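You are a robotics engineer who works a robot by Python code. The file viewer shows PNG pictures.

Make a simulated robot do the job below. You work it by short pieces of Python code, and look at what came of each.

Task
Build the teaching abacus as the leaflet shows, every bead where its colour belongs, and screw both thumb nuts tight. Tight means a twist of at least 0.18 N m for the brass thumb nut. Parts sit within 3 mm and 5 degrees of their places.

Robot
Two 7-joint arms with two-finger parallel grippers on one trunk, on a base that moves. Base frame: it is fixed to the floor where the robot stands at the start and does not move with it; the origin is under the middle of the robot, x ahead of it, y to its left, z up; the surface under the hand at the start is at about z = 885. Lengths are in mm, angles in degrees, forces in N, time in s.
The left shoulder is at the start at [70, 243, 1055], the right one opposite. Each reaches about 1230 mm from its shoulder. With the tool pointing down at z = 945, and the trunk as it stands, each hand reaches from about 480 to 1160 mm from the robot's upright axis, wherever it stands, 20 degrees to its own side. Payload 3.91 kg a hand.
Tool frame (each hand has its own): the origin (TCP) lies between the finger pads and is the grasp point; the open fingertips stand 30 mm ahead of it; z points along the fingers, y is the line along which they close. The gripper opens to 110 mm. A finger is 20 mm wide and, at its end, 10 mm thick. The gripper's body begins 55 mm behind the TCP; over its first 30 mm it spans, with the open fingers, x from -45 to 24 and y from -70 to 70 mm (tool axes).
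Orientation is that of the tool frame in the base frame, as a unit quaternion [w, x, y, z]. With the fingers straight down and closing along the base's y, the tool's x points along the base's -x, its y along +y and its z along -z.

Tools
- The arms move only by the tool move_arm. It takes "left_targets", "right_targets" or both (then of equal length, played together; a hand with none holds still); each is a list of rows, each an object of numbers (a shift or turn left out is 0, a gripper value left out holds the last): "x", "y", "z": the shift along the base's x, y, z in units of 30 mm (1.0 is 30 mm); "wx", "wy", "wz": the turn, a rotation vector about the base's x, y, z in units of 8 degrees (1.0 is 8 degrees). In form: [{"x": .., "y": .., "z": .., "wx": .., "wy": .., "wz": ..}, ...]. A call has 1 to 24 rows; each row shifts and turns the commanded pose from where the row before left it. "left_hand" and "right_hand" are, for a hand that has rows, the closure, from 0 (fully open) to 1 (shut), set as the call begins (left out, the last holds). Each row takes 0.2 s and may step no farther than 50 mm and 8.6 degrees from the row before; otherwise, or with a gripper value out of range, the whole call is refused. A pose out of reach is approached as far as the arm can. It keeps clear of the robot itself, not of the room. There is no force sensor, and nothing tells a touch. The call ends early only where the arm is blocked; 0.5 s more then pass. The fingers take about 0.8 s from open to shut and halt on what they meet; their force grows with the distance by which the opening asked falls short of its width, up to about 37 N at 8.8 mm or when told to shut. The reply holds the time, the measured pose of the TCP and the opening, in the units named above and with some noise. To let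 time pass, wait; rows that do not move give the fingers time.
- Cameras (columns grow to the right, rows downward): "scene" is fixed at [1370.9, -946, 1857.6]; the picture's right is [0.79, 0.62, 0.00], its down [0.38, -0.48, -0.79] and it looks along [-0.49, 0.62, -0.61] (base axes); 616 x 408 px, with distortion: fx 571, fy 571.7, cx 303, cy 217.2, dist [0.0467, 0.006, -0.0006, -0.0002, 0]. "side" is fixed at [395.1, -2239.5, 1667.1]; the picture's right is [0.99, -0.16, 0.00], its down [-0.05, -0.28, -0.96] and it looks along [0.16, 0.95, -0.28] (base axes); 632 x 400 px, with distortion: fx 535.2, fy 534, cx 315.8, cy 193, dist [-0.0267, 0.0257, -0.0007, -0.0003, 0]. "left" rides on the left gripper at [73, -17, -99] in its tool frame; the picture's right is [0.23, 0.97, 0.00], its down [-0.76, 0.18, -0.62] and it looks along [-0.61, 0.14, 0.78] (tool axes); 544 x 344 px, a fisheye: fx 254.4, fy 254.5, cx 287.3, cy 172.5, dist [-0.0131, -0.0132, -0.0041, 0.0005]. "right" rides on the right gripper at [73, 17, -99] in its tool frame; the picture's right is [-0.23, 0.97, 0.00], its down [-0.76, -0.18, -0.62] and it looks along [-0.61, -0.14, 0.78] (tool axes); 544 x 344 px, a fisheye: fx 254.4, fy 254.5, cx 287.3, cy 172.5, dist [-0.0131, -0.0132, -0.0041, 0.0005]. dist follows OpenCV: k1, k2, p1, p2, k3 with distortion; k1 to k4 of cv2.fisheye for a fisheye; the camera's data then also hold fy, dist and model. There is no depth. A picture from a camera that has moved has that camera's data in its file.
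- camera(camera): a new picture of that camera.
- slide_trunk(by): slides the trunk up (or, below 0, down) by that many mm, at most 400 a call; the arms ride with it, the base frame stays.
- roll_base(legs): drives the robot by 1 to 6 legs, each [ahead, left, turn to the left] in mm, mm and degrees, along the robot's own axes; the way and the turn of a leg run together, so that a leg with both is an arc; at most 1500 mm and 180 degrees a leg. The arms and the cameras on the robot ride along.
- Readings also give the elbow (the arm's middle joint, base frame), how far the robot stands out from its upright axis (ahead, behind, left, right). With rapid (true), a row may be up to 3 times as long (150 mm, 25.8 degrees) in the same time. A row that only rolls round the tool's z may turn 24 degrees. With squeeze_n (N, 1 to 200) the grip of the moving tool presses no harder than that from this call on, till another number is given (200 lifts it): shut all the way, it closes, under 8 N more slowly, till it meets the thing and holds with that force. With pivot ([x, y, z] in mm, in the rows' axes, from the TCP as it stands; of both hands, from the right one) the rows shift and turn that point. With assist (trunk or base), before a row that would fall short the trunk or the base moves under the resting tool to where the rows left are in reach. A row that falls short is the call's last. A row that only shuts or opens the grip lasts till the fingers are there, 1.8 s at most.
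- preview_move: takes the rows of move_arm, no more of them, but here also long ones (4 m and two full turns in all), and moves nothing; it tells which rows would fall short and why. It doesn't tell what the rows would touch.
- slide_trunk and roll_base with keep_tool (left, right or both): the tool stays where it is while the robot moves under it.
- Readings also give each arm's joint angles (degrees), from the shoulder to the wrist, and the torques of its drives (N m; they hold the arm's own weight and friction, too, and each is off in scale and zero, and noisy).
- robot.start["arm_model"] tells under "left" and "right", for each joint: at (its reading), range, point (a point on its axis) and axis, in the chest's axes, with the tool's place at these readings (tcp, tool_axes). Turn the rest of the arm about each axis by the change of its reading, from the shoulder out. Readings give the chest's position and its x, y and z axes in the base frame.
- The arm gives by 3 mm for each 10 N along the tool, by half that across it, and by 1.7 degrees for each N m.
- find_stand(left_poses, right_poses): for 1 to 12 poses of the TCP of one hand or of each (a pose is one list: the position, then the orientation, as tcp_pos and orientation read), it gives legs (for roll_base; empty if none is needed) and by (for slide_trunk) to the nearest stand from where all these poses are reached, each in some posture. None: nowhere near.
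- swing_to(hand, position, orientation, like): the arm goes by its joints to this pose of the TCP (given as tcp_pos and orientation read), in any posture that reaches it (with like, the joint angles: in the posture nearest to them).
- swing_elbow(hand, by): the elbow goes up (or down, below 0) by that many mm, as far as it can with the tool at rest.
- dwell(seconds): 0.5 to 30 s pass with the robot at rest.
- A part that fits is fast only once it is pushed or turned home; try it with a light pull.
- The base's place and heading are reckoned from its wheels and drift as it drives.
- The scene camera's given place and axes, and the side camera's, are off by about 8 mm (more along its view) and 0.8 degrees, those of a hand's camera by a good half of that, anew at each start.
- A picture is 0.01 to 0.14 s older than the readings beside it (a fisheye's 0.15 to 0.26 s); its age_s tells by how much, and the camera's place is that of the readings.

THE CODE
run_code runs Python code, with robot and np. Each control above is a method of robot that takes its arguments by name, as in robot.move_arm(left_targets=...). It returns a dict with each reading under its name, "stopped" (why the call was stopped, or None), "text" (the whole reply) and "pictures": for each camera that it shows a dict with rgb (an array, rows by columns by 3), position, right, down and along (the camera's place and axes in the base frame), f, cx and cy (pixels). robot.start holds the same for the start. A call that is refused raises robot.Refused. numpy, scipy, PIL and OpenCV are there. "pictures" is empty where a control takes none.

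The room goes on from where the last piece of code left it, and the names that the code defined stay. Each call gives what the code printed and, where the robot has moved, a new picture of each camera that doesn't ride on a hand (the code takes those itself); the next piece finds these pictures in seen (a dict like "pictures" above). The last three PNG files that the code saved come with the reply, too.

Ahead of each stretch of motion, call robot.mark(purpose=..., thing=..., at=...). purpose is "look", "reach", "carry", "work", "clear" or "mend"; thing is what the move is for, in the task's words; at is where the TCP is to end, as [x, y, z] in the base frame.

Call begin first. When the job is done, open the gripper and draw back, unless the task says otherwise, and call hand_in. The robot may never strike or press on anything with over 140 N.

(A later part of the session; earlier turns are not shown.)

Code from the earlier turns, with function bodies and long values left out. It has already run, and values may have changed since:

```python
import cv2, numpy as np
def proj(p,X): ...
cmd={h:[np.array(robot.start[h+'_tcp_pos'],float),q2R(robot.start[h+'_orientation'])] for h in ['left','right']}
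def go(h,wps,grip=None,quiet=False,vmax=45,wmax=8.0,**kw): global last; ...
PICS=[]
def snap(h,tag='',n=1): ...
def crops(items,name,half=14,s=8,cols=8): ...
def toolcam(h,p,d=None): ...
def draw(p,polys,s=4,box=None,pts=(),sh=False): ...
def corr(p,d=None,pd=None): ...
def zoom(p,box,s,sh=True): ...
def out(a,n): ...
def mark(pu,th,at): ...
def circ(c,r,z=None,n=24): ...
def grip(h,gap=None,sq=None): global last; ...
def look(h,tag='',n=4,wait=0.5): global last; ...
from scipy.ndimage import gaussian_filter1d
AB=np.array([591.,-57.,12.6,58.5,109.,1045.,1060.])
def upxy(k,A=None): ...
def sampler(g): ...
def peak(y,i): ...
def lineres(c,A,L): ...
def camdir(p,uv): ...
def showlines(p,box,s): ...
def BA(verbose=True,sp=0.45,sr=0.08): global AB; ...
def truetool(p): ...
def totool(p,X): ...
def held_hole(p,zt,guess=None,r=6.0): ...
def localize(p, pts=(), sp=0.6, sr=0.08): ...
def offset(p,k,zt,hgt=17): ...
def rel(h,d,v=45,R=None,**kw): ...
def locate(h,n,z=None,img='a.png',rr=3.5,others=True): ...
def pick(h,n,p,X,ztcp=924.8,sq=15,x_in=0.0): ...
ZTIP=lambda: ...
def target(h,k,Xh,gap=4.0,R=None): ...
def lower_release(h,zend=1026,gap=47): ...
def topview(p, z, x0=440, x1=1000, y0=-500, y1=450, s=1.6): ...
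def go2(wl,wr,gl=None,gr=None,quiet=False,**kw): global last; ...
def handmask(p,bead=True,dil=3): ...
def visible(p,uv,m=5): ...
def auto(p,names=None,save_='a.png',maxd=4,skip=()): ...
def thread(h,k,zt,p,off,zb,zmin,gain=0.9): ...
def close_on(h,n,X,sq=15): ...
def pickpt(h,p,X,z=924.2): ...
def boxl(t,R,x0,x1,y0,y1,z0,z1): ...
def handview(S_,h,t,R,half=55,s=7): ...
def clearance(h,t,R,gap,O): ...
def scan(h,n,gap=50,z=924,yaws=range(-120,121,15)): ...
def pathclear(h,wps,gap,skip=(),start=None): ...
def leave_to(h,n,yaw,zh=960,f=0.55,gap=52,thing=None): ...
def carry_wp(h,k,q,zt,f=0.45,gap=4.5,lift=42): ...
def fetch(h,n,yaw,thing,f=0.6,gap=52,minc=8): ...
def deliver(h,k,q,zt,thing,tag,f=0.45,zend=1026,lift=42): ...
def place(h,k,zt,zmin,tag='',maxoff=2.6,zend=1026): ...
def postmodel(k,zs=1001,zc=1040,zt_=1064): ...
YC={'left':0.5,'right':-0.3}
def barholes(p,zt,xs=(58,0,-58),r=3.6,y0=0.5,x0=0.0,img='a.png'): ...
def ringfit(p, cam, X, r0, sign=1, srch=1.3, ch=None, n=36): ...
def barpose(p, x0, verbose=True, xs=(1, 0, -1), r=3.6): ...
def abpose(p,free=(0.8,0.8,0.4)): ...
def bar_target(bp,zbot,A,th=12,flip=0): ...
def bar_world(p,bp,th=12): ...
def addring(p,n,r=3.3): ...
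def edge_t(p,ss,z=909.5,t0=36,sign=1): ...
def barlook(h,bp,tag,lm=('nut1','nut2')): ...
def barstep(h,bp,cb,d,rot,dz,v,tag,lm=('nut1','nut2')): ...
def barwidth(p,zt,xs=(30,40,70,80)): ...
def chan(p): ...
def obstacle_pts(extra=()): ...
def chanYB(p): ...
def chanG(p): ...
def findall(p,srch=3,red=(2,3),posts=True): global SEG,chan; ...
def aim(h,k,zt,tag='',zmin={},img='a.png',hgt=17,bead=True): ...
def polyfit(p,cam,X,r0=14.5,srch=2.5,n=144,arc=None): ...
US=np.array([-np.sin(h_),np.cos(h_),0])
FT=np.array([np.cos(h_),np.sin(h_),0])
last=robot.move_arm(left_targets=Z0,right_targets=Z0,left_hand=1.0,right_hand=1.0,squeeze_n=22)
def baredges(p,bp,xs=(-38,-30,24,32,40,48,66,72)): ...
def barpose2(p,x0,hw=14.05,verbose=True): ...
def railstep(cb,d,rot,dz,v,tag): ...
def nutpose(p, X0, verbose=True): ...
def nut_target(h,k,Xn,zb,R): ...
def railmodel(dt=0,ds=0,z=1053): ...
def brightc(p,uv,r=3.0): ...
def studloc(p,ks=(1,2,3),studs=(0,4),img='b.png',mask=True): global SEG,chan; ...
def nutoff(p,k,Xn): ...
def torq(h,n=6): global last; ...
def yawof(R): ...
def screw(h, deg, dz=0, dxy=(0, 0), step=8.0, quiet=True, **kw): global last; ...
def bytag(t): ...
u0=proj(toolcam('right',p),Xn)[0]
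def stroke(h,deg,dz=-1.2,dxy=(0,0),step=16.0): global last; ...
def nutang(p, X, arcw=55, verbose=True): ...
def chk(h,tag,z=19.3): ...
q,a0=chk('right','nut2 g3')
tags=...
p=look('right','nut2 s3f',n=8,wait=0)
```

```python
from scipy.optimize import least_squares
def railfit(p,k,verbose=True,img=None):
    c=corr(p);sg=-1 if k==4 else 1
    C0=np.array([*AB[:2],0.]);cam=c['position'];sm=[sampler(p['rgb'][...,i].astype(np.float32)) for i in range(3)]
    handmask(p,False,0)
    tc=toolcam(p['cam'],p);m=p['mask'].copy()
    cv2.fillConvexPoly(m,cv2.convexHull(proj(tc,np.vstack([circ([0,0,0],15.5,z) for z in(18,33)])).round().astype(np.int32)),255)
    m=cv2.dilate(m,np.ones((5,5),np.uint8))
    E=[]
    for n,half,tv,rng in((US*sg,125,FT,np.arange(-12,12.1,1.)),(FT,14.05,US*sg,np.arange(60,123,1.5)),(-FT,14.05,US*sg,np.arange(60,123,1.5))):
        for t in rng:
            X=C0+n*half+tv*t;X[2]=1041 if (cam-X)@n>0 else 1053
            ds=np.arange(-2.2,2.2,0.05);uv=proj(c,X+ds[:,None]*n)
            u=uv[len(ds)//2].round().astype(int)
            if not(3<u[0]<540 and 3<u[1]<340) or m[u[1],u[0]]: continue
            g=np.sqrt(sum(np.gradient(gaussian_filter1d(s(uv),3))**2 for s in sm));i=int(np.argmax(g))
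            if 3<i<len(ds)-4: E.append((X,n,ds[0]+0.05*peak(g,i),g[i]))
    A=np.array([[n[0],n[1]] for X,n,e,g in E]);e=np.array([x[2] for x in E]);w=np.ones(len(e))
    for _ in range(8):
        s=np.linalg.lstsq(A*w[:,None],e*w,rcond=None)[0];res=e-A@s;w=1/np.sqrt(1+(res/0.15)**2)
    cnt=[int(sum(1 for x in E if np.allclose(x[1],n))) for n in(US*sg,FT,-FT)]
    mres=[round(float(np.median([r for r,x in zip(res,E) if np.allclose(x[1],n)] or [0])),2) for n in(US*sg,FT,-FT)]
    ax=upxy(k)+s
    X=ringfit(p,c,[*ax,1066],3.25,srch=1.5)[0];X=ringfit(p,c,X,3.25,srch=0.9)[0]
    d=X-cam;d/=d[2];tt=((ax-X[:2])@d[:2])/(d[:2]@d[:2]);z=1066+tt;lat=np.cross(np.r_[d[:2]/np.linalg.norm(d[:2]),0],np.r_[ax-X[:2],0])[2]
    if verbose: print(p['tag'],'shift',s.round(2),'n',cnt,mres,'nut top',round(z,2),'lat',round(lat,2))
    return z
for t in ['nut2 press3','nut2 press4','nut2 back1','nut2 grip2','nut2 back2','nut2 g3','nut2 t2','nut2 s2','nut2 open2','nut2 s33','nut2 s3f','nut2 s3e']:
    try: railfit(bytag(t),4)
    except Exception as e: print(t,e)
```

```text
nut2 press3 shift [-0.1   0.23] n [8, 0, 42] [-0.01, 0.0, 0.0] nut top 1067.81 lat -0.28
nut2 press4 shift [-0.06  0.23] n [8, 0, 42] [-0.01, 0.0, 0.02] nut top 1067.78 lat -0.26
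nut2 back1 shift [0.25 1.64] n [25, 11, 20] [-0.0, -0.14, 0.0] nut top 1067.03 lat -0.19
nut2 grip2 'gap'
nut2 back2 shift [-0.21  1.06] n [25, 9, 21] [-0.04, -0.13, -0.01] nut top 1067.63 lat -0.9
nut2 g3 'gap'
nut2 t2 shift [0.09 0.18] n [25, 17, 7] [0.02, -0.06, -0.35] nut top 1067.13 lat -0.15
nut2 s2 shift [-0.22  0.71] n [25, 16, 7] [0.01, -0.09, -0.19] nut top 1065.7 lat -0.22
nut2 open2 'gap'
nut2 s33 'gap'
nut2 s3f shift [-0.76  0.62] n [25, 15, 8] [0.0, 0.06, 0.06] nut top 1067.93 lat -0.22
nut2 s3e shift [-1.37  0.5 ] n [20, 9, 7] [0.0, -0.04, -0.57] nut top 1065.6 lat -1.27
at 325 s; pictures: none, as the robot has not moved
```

```python
def railshift(p,k):
    c=corr(p);sg=-1 if k==4 else 1
    C0=np.array([*AB[:2],0.]);cam=c['position'];sm=[sampler(p['rgb'][...,i].astype(np.float32)) for i in range(3)]
    handmask(p,False,0)
    tc=toolcam(p['cam'],p);m=p['mask'].copy()
    cv2.fillConvexPoly(m,cv2.convexHull(proj(tc,np.vstack([circ([0,0,0],15.5,z) for z in(18,33)])).round().astype(np.int32)),255)
    m=cv2.dilate(m,np.ones((5,5),np.uint8));s=np.zeros(2)
    for it in range(2):
        E=[]
        for n,half,tv,rng in((US*sg,125,FT,np.arange(-12,12.1,1.)),(FT,14.05,US*sg,np.arange(70,123,1.5)),(-FT,14.05,US*sg,np.arange(70,123,1.5))):
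            for t in rng:
                X=C0+n*half+tv*t+[*s,0];X[2]=1041 if (cam-X)@n>0 else 1053
                ds=np.arange(-2.2,2.2,0.05);uv=proj(c,X+ds[:,None]*n)
                u=uv[len(ds)//2].round().astype(int)
                if not(3<u[0]<540 and 3<u[1]<340) or m[u[1],u[0]]: continue
                g=np.sqrt(sum(np.gradient(gaussian_filter1d(s_(uv),3))**2 for s_ in sm));i=int(np.argmax(g))
                if 3<i<len(ds)-4: E.append((X,n,ds[0]+0.05*peak(g,i),g[i]))
        A=np.array([[n[0],n[1]] for X,n,e,g in E]);e=np.array([x[2] for x in E]);w=np.ones(len(e))
        for _ in range(8):
            s1=np.linalg.lstsq(A*w[:,None],e*w,rcond=None)[0];res=e-A@s1;w=1/np.sqrt(1+(res/0.15)**2)
        s=s+s1
    return s
def nutz(p,k,z0=1066.0,verbose=True):
    c=corr(p);cam=c['position'];s=railshift(p,k);ax=upxy(k)+s;sm=sampler(chanYB(p))
    v=ax-cam[:2];v/=np.linalg.norm(v);a0=np.arctan2(v[1],v[0]);sh=np.zeros(2)
    for it in range(3):
        out_=[]
        for a_,z in((a0,z0),(a0+np.pi,z0-12)):
            a=a_+np.radians(np.linspace(-45,45,46));rs=np.arange(11.8,15.2,0.05)
            Pp=np.array([*(ax+sh),z])+np.stack([np.cos(a)[:,None]*rs,np.sin(a)[:,None]*rs,0*a[:,None]*rs],-1)
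            pr=sm(proj(c,Pp.reshape(-1,3)).reshape(len(a),-1,2));gr=-np.gradient(gaussian_filter1d(pr,3,axis=1),axis=1)
            e=np.array([rs[0]+0.05*peak(g,int(np.argmax(g))) for g in gr]);out_.append((a,e))
        a=np.concatenate([o[0] for o in out_]);e=np.concatenate([o[1] for o in out_])
        A=np.stack([np.cos(a),np.sin(a),1+0*a,np.cos(12*a),np.sin(12*a)],1);w=np.ones(len(e))
        for _ in range(6):
            q=np.linalg.lstsq(A*w[:,None],e*w,rcond=None)[0];res=e-A@q;w=1/np.sqrt(1+(res/0.15)**2)
        sh=sh+q[:2]
    tn=np.linalg.norm(ax-cam[:2])/(cam[2]-z0+6);z=z0+(sh@v)/tn
    az=(np.degrees(np.arctan2(q[4],q[3]))/12+15)%30
    if verbose: print(p['tag'],'rail shift',s.round(2),'nut top',round(z,2),'lat',round(float(sh@[-v[1],v[0]]),2),'r',round(q[2],2),'flat az',round(az,1),'amp',round(float(np.hypot(q[3],q[4])),2))
    return z
for t,g in (('nut2 grip2',25),('nut2 g3',24),('nut2 open2',40),('nut2 s33',24),('nut2 s30',24),('nut2 s31',24),('nut2 s32',24)): bytag(t)['gap']=g
for t in ['nut2 press3','nut2 press4','nut2 back1','nut2 grip2','nut2 back2','nut2 g3','nut2 t2','nut2 s2','nut2 open2','nut2 s33','nut2 s3f','nut2 s3e']:
    try: nutz(bytag(t),4)
    except Exception as e: print(t,e)
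```

```text
nut2 press3 rail shift [-0.12  0.22] nut top 1069.37 lat -0.21 r 12.79 flat az 4.5 amp 0.14
nut2 press4 rail shift [-0.08  0.23] nut top 1069.38 lat -0.21 r 12.79 flat az 5.3 amp 0.16
nut2 back1 rail shift [0.26 1.64] nut top 1068.74 lat -0.16 r 12.83 flat az 24.5 amp 0.16
nut2 grip2 rail shift [0.18 1.1 ] nut top 1068.65 lat -0.12 r 12.78 flat az 24.0 amp 0.13
nut2 back2 rail shift [-0.23  1.06] nut top 1069.36 lat -0.92 r 12.73 flat az 19.6 amp 0.15
nut2 g3 rail shift [-0.74  1.49] nut top 1068.82 lat -0.67 r 12.65 flat az 25.3 amp 0.1
nut2 t2 rail shift [0.09 0.17] nut top 1068.54 lat -0.25 r 12.71 flat az 8.0 amp 0.15
nut2 s2 rail shift [-0.19  0.71] nut top 1067.25 lat -0.24 r 12.5 flat az 19.2 amp 0.15
nut2 open2 rail shift [-0.12  1.64] nut top 1067.66 lat -0.04 r 12.63 flat az 19.6 amp 0.17
nut2 s33 rail shift [-0.78  0.14] nut top 1069.61 lat -0.51 r 12.6 flat az 29.8 amp 0.13
nut2 s3f rail shift [-0.77  0.64] nut top 1069.41 lat -0.27 r 12.57 flat az 0.6 amp 0.17
nut2 s3e rail shift [-3.17  0.09] nut top 1064.9 lat -2.55 r 12.58 flat az 10.1 amp 0.14
at 325 s; pictures: none, as the robot has not moved
```

```python
mark('reach','thumb nut',cmd['right'][0]+[0,0,0.8])
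grip('right',40)
pb=look('right','nut2 open3',wait=0);a=nutang(pb,ringfit(pb,toolcam('right',pb),[-0.3,-0.2,19.3],3.25,srch=1.2)[0])
stroke('right',330-a,dz=0.8,step=22)
p=look('right','nut2 back3')
q,a=chk('right','nut2 back3b')
print(last['right_joint torques'],last['right_joint angles'])
nutz(pb,4);nutz(p,4)
crops([(bytag(t),u0+[0,-10],t[5:]) for t in ('nut2 back1','nut2 back2','nut2 back3')],'b.png',45,5,cols=5)
crops([(bytag(t),u0+[0,1],t[5:]) for t in ('nut2 back1','nut2 back2','nut2 open3','nut2 back3')],'a.png',9,14,cols=5)
```

```text
right tcp [ 615.  -161.4 1085. ] err [-2.3  0.7  1. ] rot err [0.01 0.16 0.39] gap 40.0 q [ 138.5   43.6 -120.9  119.9  -58.3   79.3  162.6]
t 325.9 stopped None
cam-tool [ 615.5 -162.2 1084.6] vs cmd [-1.8 -0.1  0.6] [0.07 0.09 0.36]
nut2 open3 amp 0.118 flat angle -5.9 r far 13.24 rms 0.066
yaw 56.9 err [-3.1  0.7  0.5] rot [ 0.16 -0.05  0.61] z 1085.3 gap 39.9 q7 -162.8 tq [36.34, -7.47, 18.8, -6.32, 0.39, 0.22, 0.34] t 329.6
cam-tool [ 614.8 -161.7 1085.5] vs cmd [-2.6  0.4  0.7] [0.19 0.09 0.33]
  hole [-0.36 -0.43 19.3 ] nut2 back3b amp 0.141 flat angle -0.4 r far 13.29 rms 0.047
[34.88, -9.28, 17.1, -5.52, 0.4, 0.15, 0.38] [105.6, 48.2, -81.2, 120.0, -70.9, 101.9, -162.6]
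nut2 open3 rail shift [-0.42  0.46] nut top 1068.82 lat -0.37 r 12.49 flat az 28.9 amp 0.11
nut2 back3 rail shift [-0.22  1.14] nut top 1069.01 lat 0.16 r 12.59 flat az 28.2 amp 0.13
at 330 s; pictures: scene, side, b.png, a.png
```

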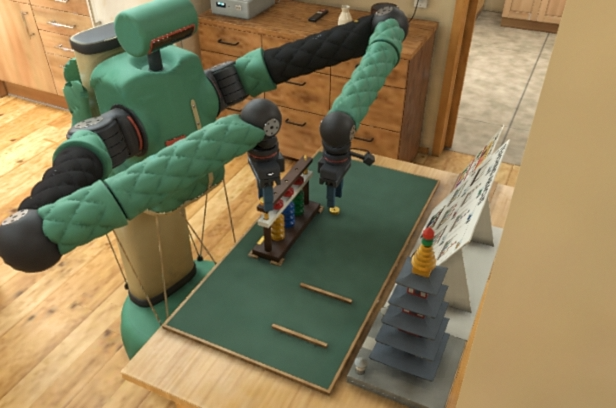

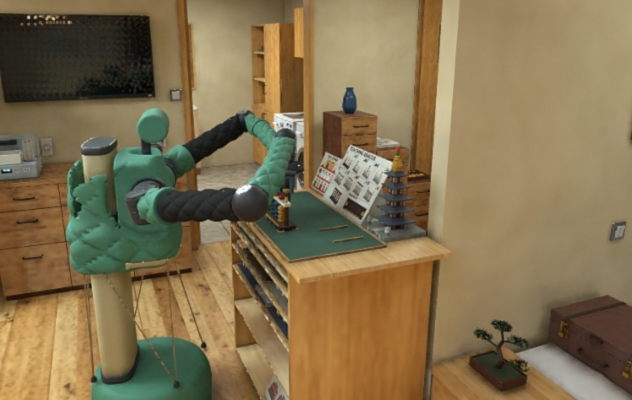

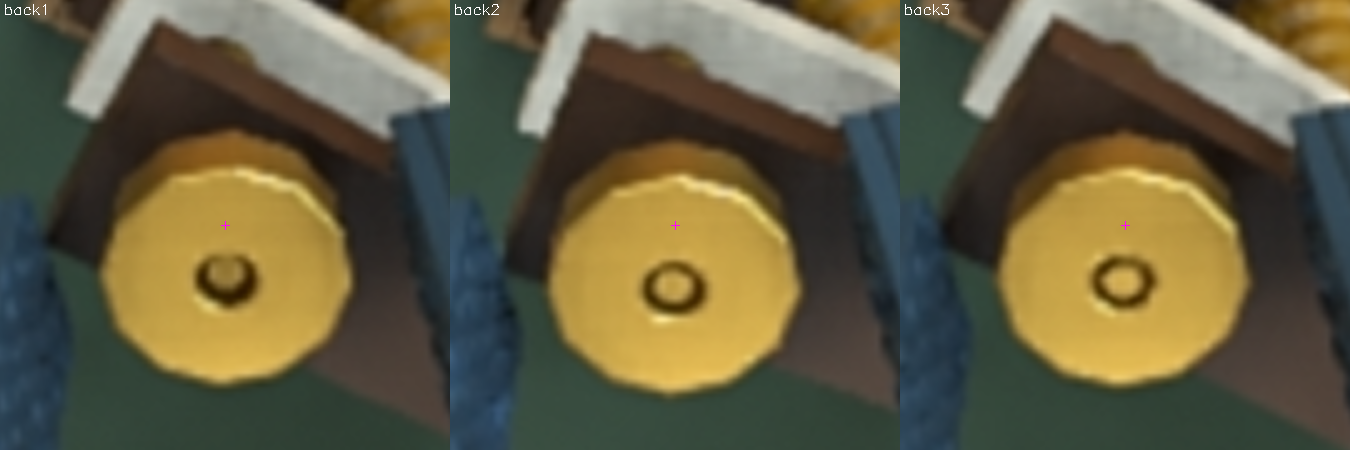

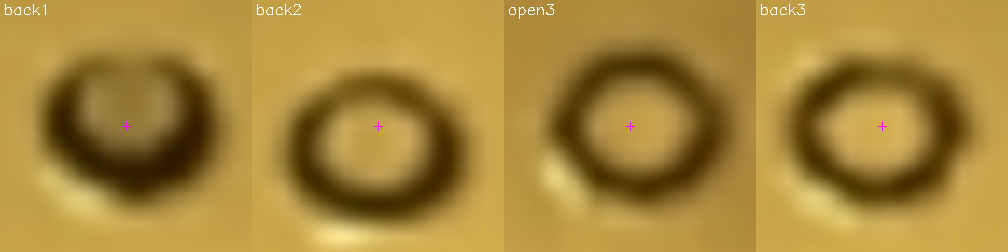

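```python
mark('work','thumb nut',cmd['right'][0]+[0,0,-0.4])
grip('right',None,28)
q,a0=chk('right','nut2 g4')
for i,deg in enumerate((-68,-68,-68)):
    r=stroke('right',deg,dz=-0.15)
    q,a=chk('right','nut2 s4%d'%i);q['gap']=r['right_finger_gap']
    if r['stopped'] or r['right_joint torques'][6]>0.75 or abs(a-a0)>9: break
crops([(q_,u0,q_['tag']) for q_ in PICS[-4:]],'b.png',32,5)
```

```text
right tcp [ 614.6 -161.5 1085.7] err [-2.7  0.6  0.9] rot err [0.05 0.16 0.25] gap 26.0 q [ 105.6   48.2  -81.1  120.   -70.8  102.  -162.6]
t 331.0 stopped None
  hole [ 0.23 -0.1  19.3 ] nut2 g4 amp 0.134 flat angle -1.7 r far 13.28 rms 0.058
yaw -11.1 err [-3.3 -2.4 -0.1] rot [ 0.11 -0.01  0.45] z 1084.6 gap 26.0 q7 -96.0 tq [34.27, -10.52, 20.21, -6.04, 0.58, -0.36, 0.49] t 332.4
  hole [ 0.3  -0.12 19.3 ] nut2 s40 amp 0.129 flat angle -2.6 r far 13.26 rms 0.059
yaw -79.1 err [-3.  -2.5 -0. ] rot [0.07 0.09 0.25] z 1084.5 gap 26.0 q7 -29.7 tq [33.6, -13.17, 18.53, -6.29, 0.07, -0.5, 0.3] t 333.9
  hole [ 0.22 -0.24 19.3 ] nut2 s41 amp 0.148 flat angle -1.6 r far 13.11 rms 0.078
yaw -147.1 err [-2.9 -2.1  0.2] rot [0.05 0.25 0.12] z 1084.6 gap 26.0 q7 36.8 tq [31.89, -14.8, 16.59, -8.17, 0.19, -0.52, 0.37] t 335.2
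  hole [ 0.12 -0.29 19.3 ] nut2 s42 amp 0.154 flat angle -2.0 r far 12.89 rms 0.114
at 335 s; pictures: scene, side, b.png
```

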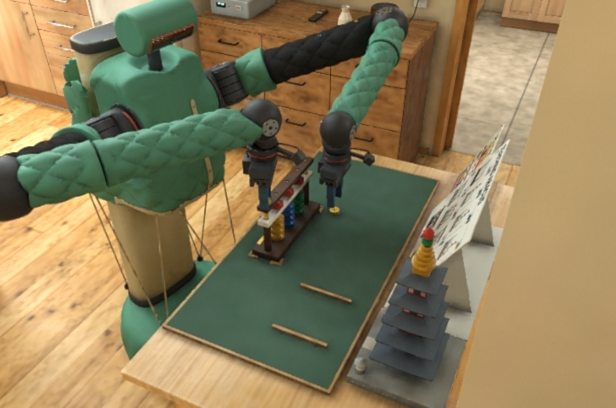

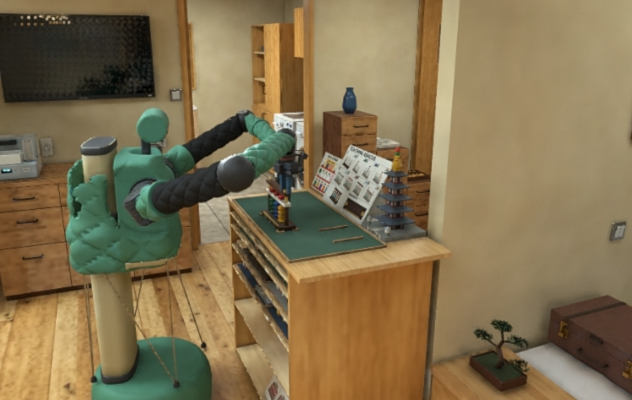

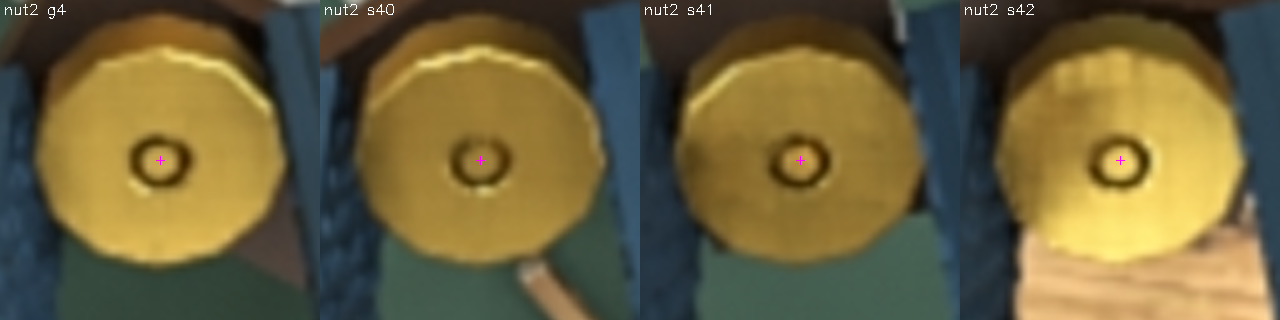

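```python
p=look('right','nut2 s4e',n=8)
tags=['nut2 back3','nut2 g4','nut2 s40','nut2 s41','nut2 s42','nut2 s4e']
crops([(bytag(t),u0+[0,0.3],t[5:]) for t in tags],'a.png',9,12,cols=6)
out(zoom(p,(120,0,450,280),3),'b.png')
ps=snap('scene','s4e',10);pd_=snap('side','s4e',10)
out(np.hstack([zoom(ps,(245,185,295,235),14),zoom(pd_,(255,165,305,215),14)]),'c.png')
print(last['right_joint torques'])
```

```text
cam-tool [ 615.  -163.4 1085.2] vs cmd [-2.3 -1.4  0.8] [0.03 0.25 0.21]
[30.73, -13.47, 18.65, -8.6, 0.07, -0.09, 0.5]
at 336 s; pictures: scene, side, a.png, b.png, c.png
```

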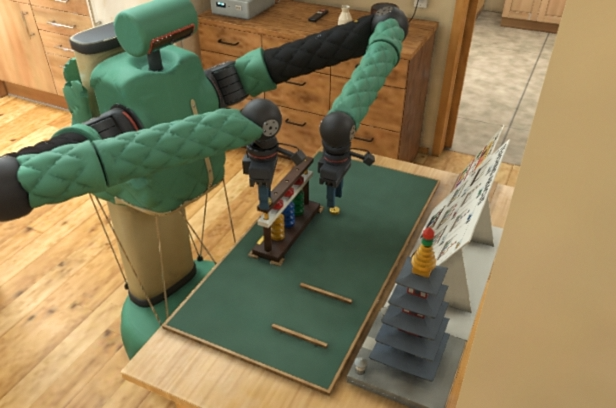

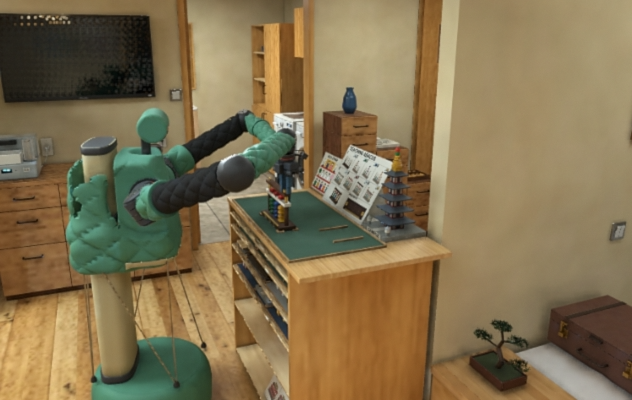

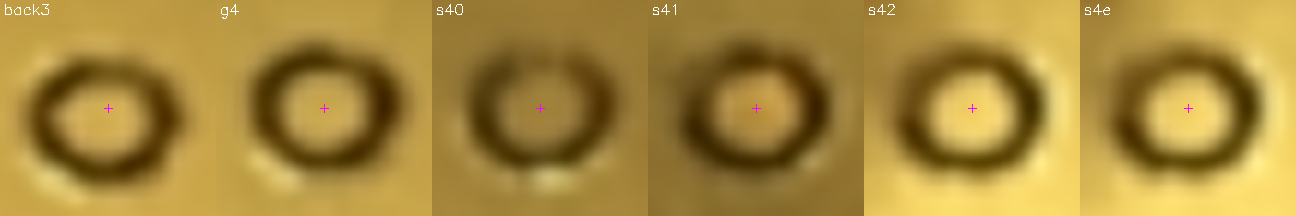

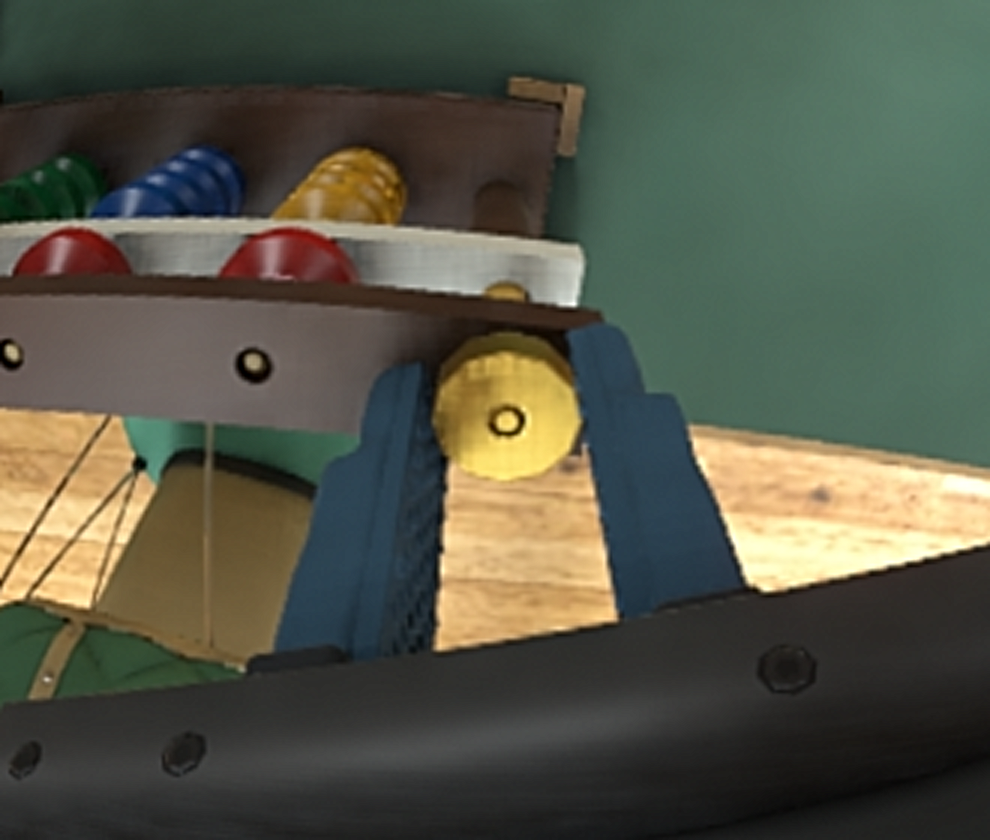

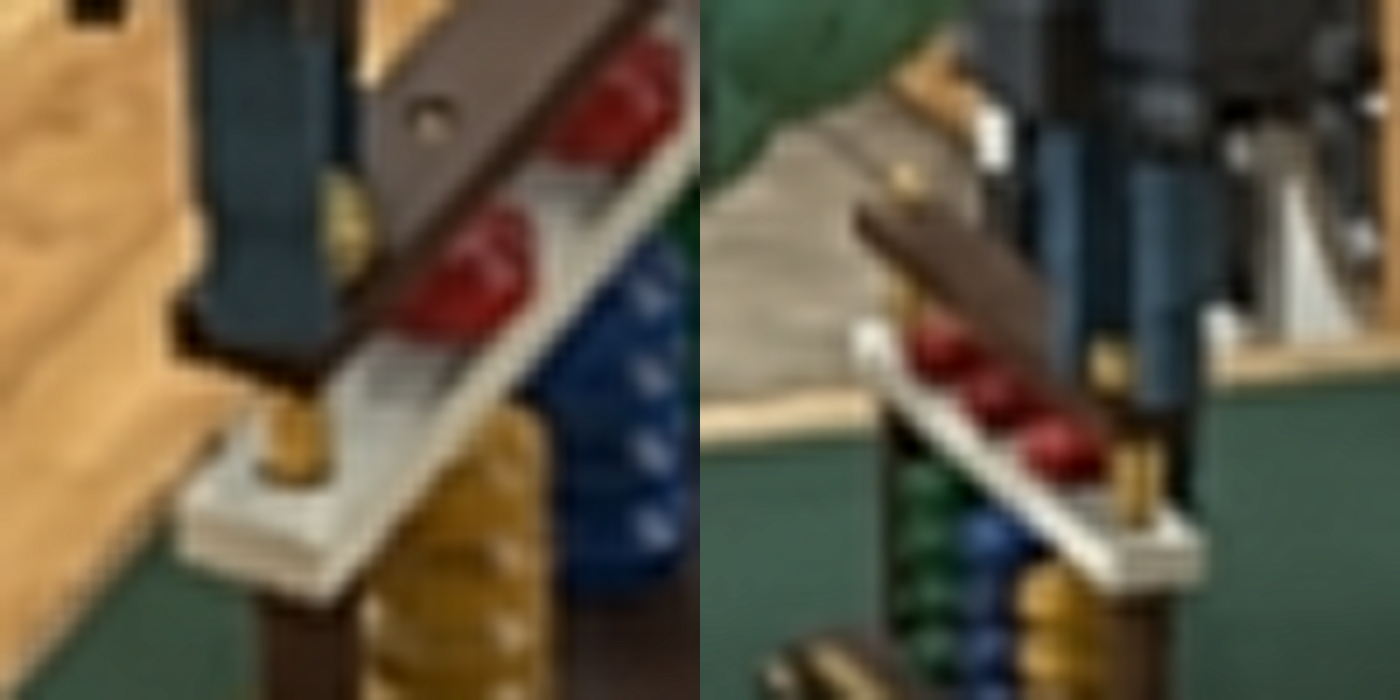

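```python
mark('work','thumb nut',cmd['right'][0]+[0,0,-0.4])
for i,deg in enumerate((-66,-66)):
    r=stroke('right',deg,dz=-0.2)
    q,a=chk('right','nut2 s4%d'%(i+3));q['gap']=r['right_finger_gap']
    if r['stopped'] or r['right_joint torques'][6]>0.75 or abs(a-a0)>9: break
torq('right',4)
p=look('right','nut2 s4f',n=8,wait=0)
crops([(bytag(t),u0+[0,1],t[5:]) for t in ('nut2 s2','nut2 s3f','nut2 s4f')],'a.png',9,14,cols=5)
crops([(bytag(t),u0+[0,-10],t[5:]) for t in ('nut2 s3f','nut2 s4f')],'b.png',50,6,cols=5)
```

```text
yaw -213.1 err [-1.5 -0.   0.5] rot [0.18 0.19 0.35] z 1084.7 gap 25.6 q7 99.9 tq [30.52, -15.53, 18.62, -8.75, 0.14, -0.04, 0.46] t 337.1
  hole [-0.1  -0.12 19.3 ] nut2 s43 amp 0.13 flat angle -3.0 r far 13.08 rms 0.085
yaw -279.1 err [-1.8  0.4  0.6] rot [-0.07  0.09  0.04] z 1084.6 gap 26.3 q7 163.1 tq [27.89, -15.48, 15.85, -8.98, 0.26, -0.3, 0.4] t 338.6
  hole [ 0.34 -0.07 19.3 ] nut2 s44 amp 0.165 flat angle -0.4 r far 12.8 rms 0.072
torques [ 28.82 -15.66  16.15  -9.14   0.06  -0.21   0.32] sd [0.47 0.45 0.3  0.3  0.08 0.13 0.03]
cam-tool [ 615.6 -162.5 1084.6] vs cmd [-1.7 -0.5  0.7] [-0.05  0.01  0.23]
at 341 s; pictures: scene, side, a.png, b.png
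```

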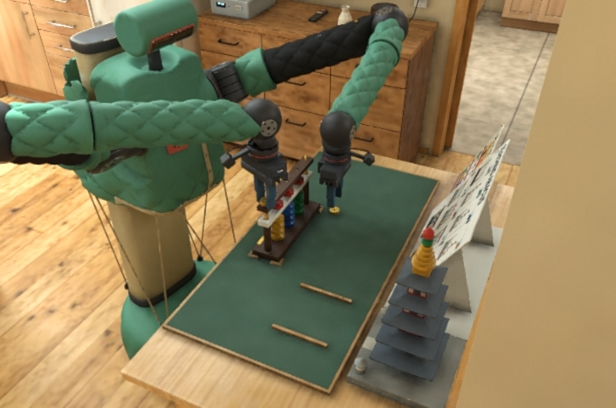

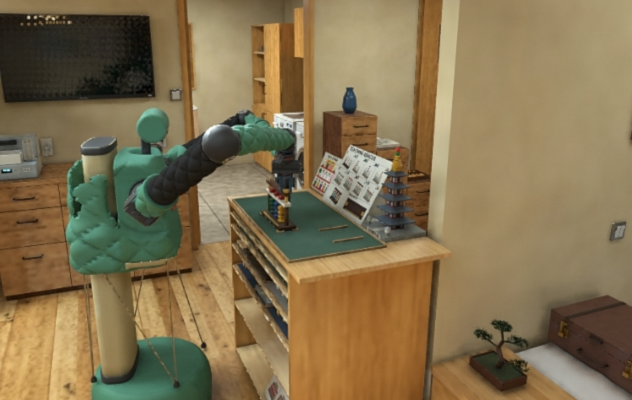

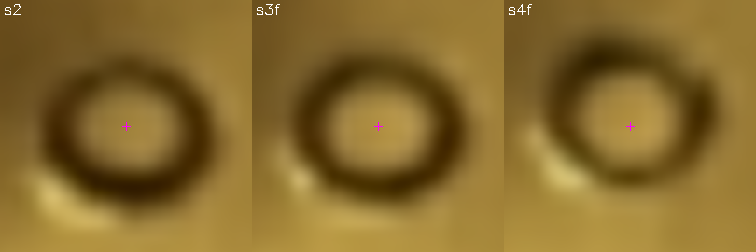

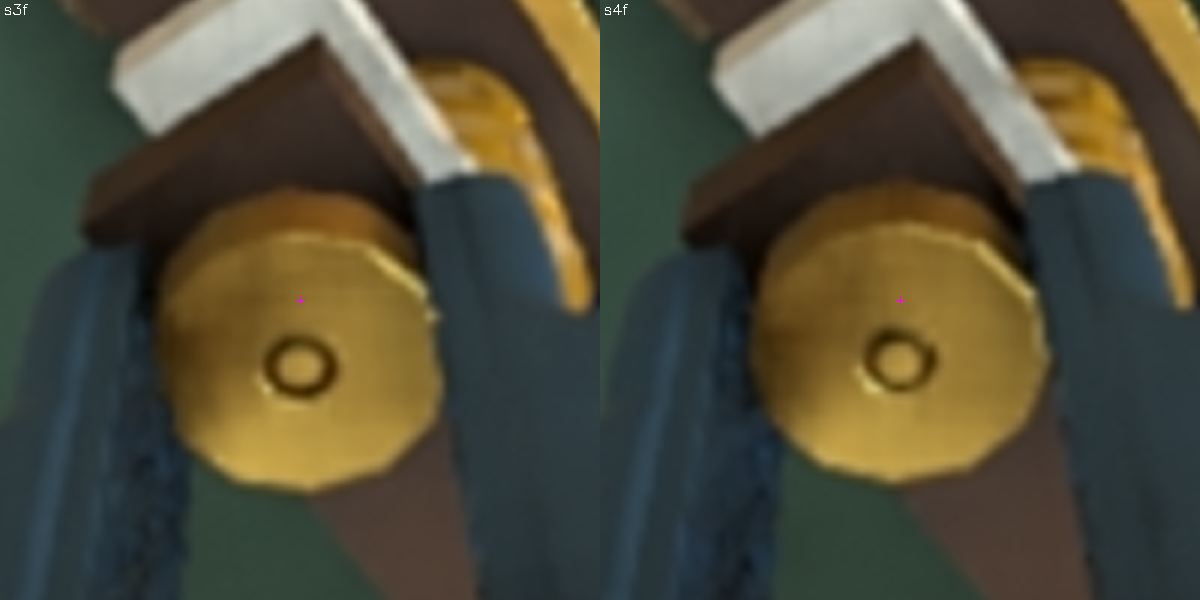

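```python
mark('reach','thumb nut',cmd['right'][0]+[0,0,0.5])
grip('right',40)
pb=look('right','nut2 open4',wait=0);a=nutang(pb,ringfit(pb,toolcam('right',pb),[0,-0.2,19.8],3.25,srch=1.2)[0])
stroke('right',330-np.clip(a,-4,4),dz=0.5,step=22)
mark('work','thumb nut',cmd['right'][0]+[0,0,-0.3])
grip('right',None,28)
q,a0=chk('right','nut2 g5',20)
for i,deg in enumerate((-56,-56,-56)):
    r=stroke('right',deg,dz=-0.1)
    q,a=chk('right','nut2 s5%d'%i,20);q['gap']=r['right_finger_gap']
    if r['stopped'] or r['right_joint torques'][6]>0.7 or abs(a-a0)>7: break
crops([(q_,u0,q_['tag']) for q_ in PICS[-4:]],'b.png',32,5)
```

```text
right tcp [ 615.5 -162.4 1085.4] err [-1.8 -0.3  1.4] rot err [-0.06  0.25  0.2 ] gap 40.1 q [ 138.1   43.8 -120.4  120.   -58.6   79.6  163.1]
t 341.1 stopped None
cam-tool [ 615.5 -162.8 1084.8] vs cmd [-1.8 -0.8  0.8] [-0.    0.16  0.25]
nut2 open4 amp 0.11 flat angle -1.5 r far 13.08 rms 0.077
yaw 52.3 err [-1.5 -0.9  1.3] rot [ 0.2  -0.16  0.28] z 1085.8 gap 40.1 q7 -158.0 tq [34.88, -8.49, 17.52, -5.82, 0.32, 0.26, 0.68] t 344.7
right tcp [ 616.  -162.8 1085.8] err [-1.3 -0.7  1.3] rot err [ 0.1  -0.21  0.13] gap 0.2 q [ 105.8   48.2  -81.4  120.1  -71.   101.7 -157.8]
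t 346.4 stopped None
  hole [-0.64 -0.32 20.  ] nut2 g5 amp 0.656 flat angle -13.8 r far 13.65 rms 0.925
yaw -3.7 err [-1.6 -0.4  1.3] rot [-0.12 -0.11 -0.  ] z 1085.7 gap 0.2 q7 -102.7 tq [33.23, -9.03, 17.77, -7.07, 0.43, 0.17, 0.54] t 347.8
  hole [-0.73 -0.61 20.  ] nut2 s50 amp 0.13 flat angle -14.0 r far 12.86 rms 0.84
yaw -59.7 err [-1.2 -0.5  1.5] rot [-0.2   0.11  0.33] z 1085.8 gap 0.2 q7 -48.1 tq [33.49, -13.06, 19.41, -6.59, 0.55, 0.04, 0.24] t 349.0
  hole [-0.87 -1.59 20.  ] nut2 s51 amp 0.572 flat angle 1.0 r far 13.46 rms 1.152
at 349 s; pictures: scene, side, b.png
```

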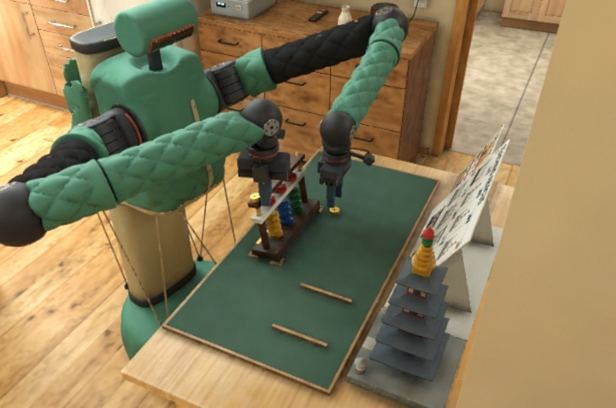

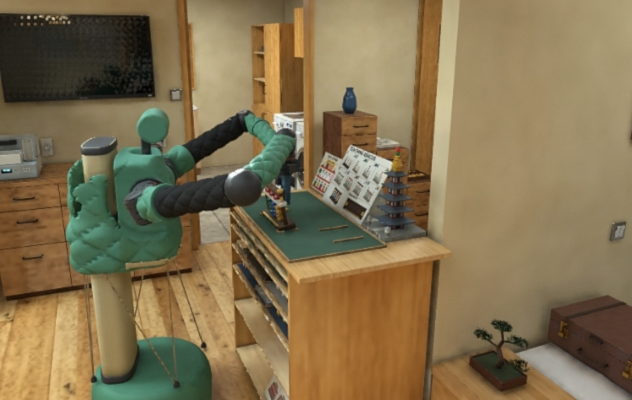

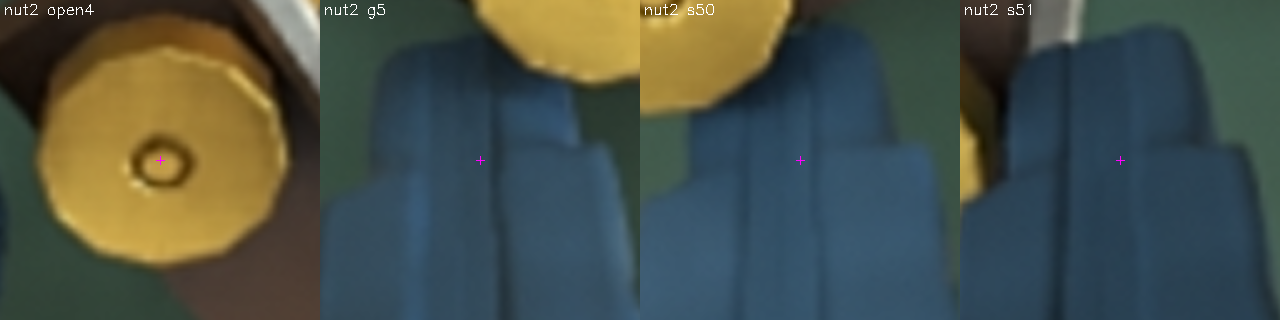

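```python
p=look('right','tilt R',n=6)
ps=snap('scene','tilt',8);pd_=snap('side','tilt',8);pl2=look('left','tilt L',n=6,wait=0)
out(zoom(p,(60,0,480,300),3),'a.png')
out(np.hstack([zoom(ps,(235,150,335,270),7),zoom(pd_,(235,140,335,260),7)]),'c.png')
out(zoom(pl2,(0,0,544,344),2),'b.png')
print(last['right_joint torques'])
```

```text
cam-tool [ 615.1 -161.5 1085.5] vs cmd [-2.2  0.6  1.3] [-0.13  0.06  0.4 ]
cam-tool [639.6  79.7 964.1] vs cmd [-0.6  0.2 -0.9] [-0.01  0.38  0.  ]
[34.64, -10.1, 19.12, -6.48, 0.6, -0.14, 0.41]
at 349 s; pictures: scene, side, a.png, c.png, b.png
```

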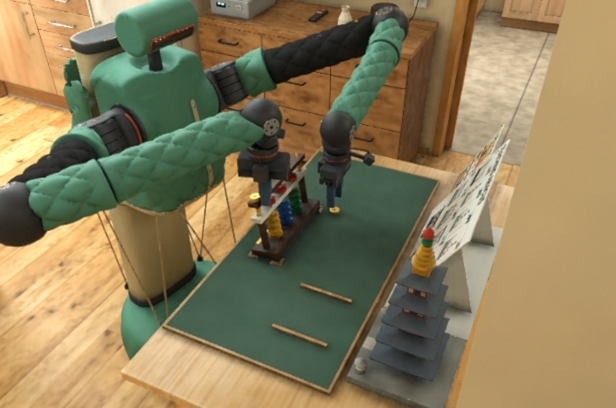

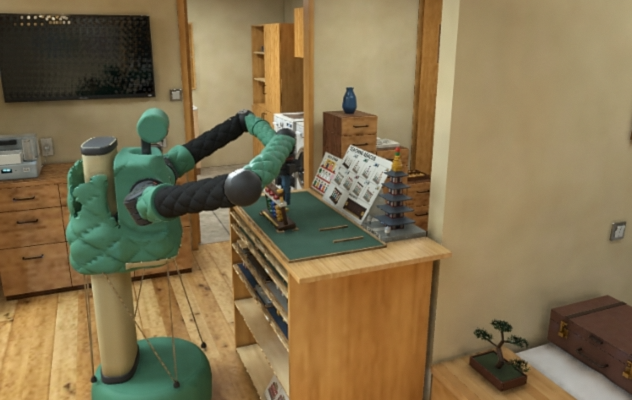

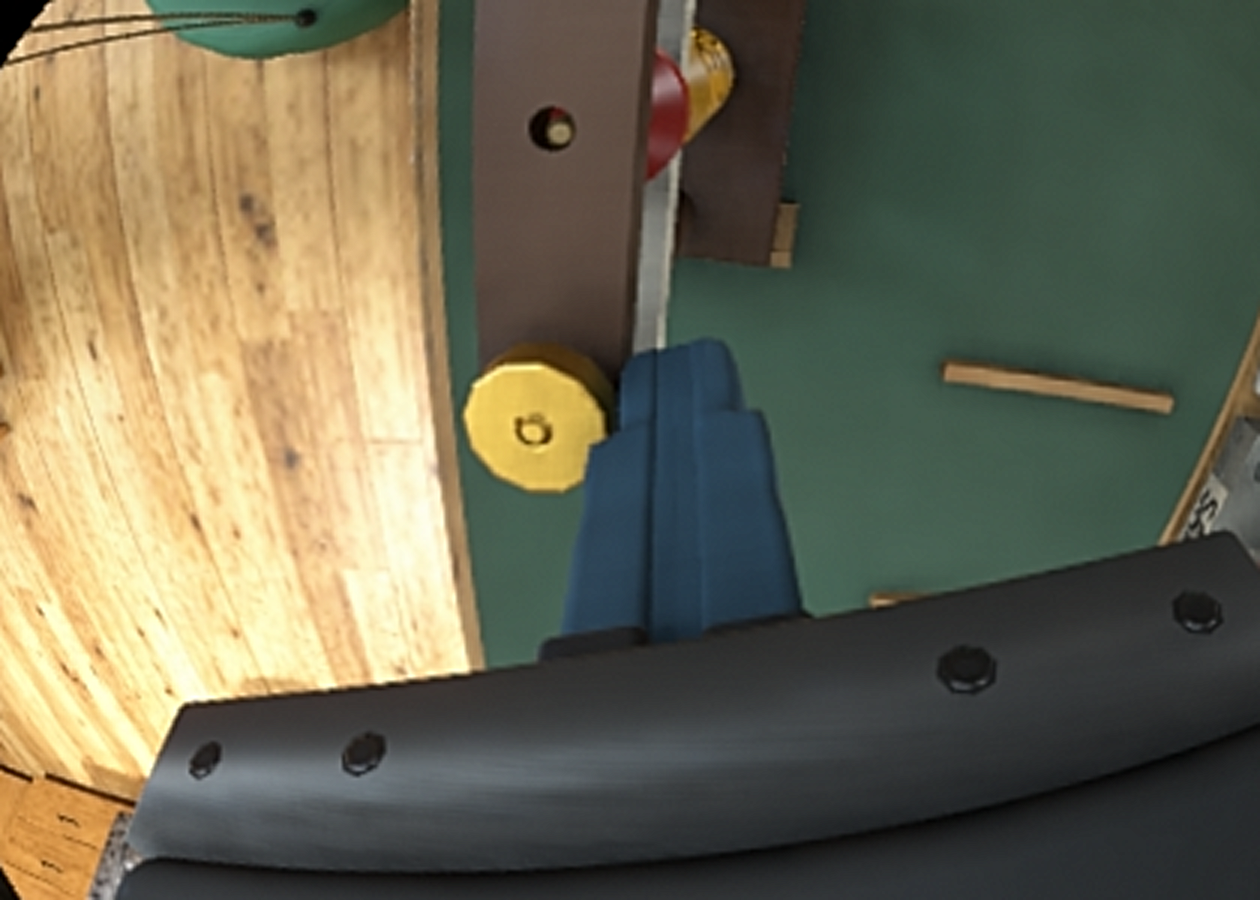

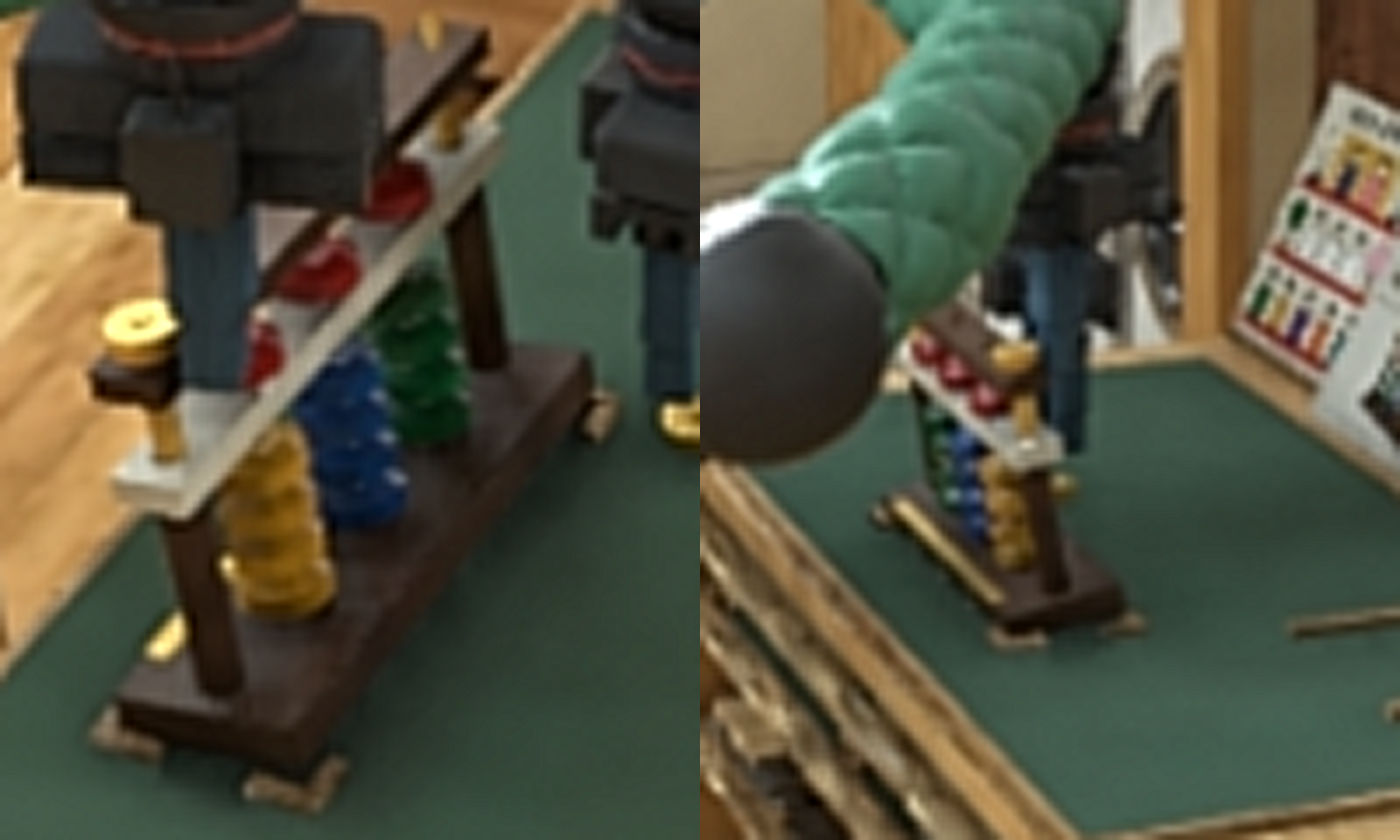

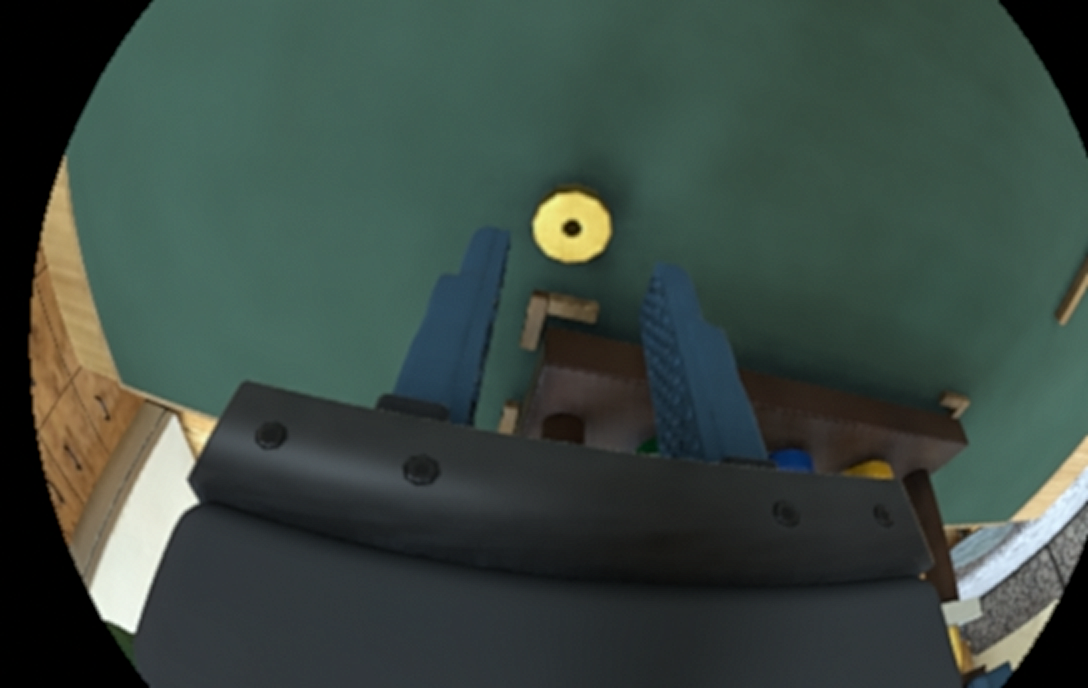

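```python
c=cmd['right'][0]+FT*31
mark('mend','abacus',c)
go('right',[(cmd['right'][0]+FT*14,None,2.4),(c,None,1.6)])
p=look('right','settle R',n=6)
ps=snap('scene','settle',8);pd_=snap('side','settle',8);pl2=look('left','settle L',n=6,wait=0)
out(draw(corr(p),railmodel(),3,(60,0,480,300)),'a.png')
out(np.hstack([zoom(ps,(235,150,335,270),7),zoom(pd_,(235,140,335,260),7)]),'c.png')
out(zoom(pl2,(200,80,520,300),4),'b.png')
```

```text
right tcp [ 645.9 -154.6 1084.3] err [-1.6  0.4  0. ] rot err [-0.14  0.21  0.43] gap 0.2 q [114.5  46.4 -93.2 116.1 -68.8  95.6 -50.4]
t 353.3 stopped None
cam-tool [ 646.2 -154.4 1084.1] vs cmd [-1.4  0.6 -0.1] [-0.16  0.2   0.4 ]
cam-tool [639.6  79.9 964.1] vs cmd [-0.6  0.4 -0.9] [-0.07  0.38  0.07]
at 354 s; pictures: scene, side, a.png, c.png, b.png
```

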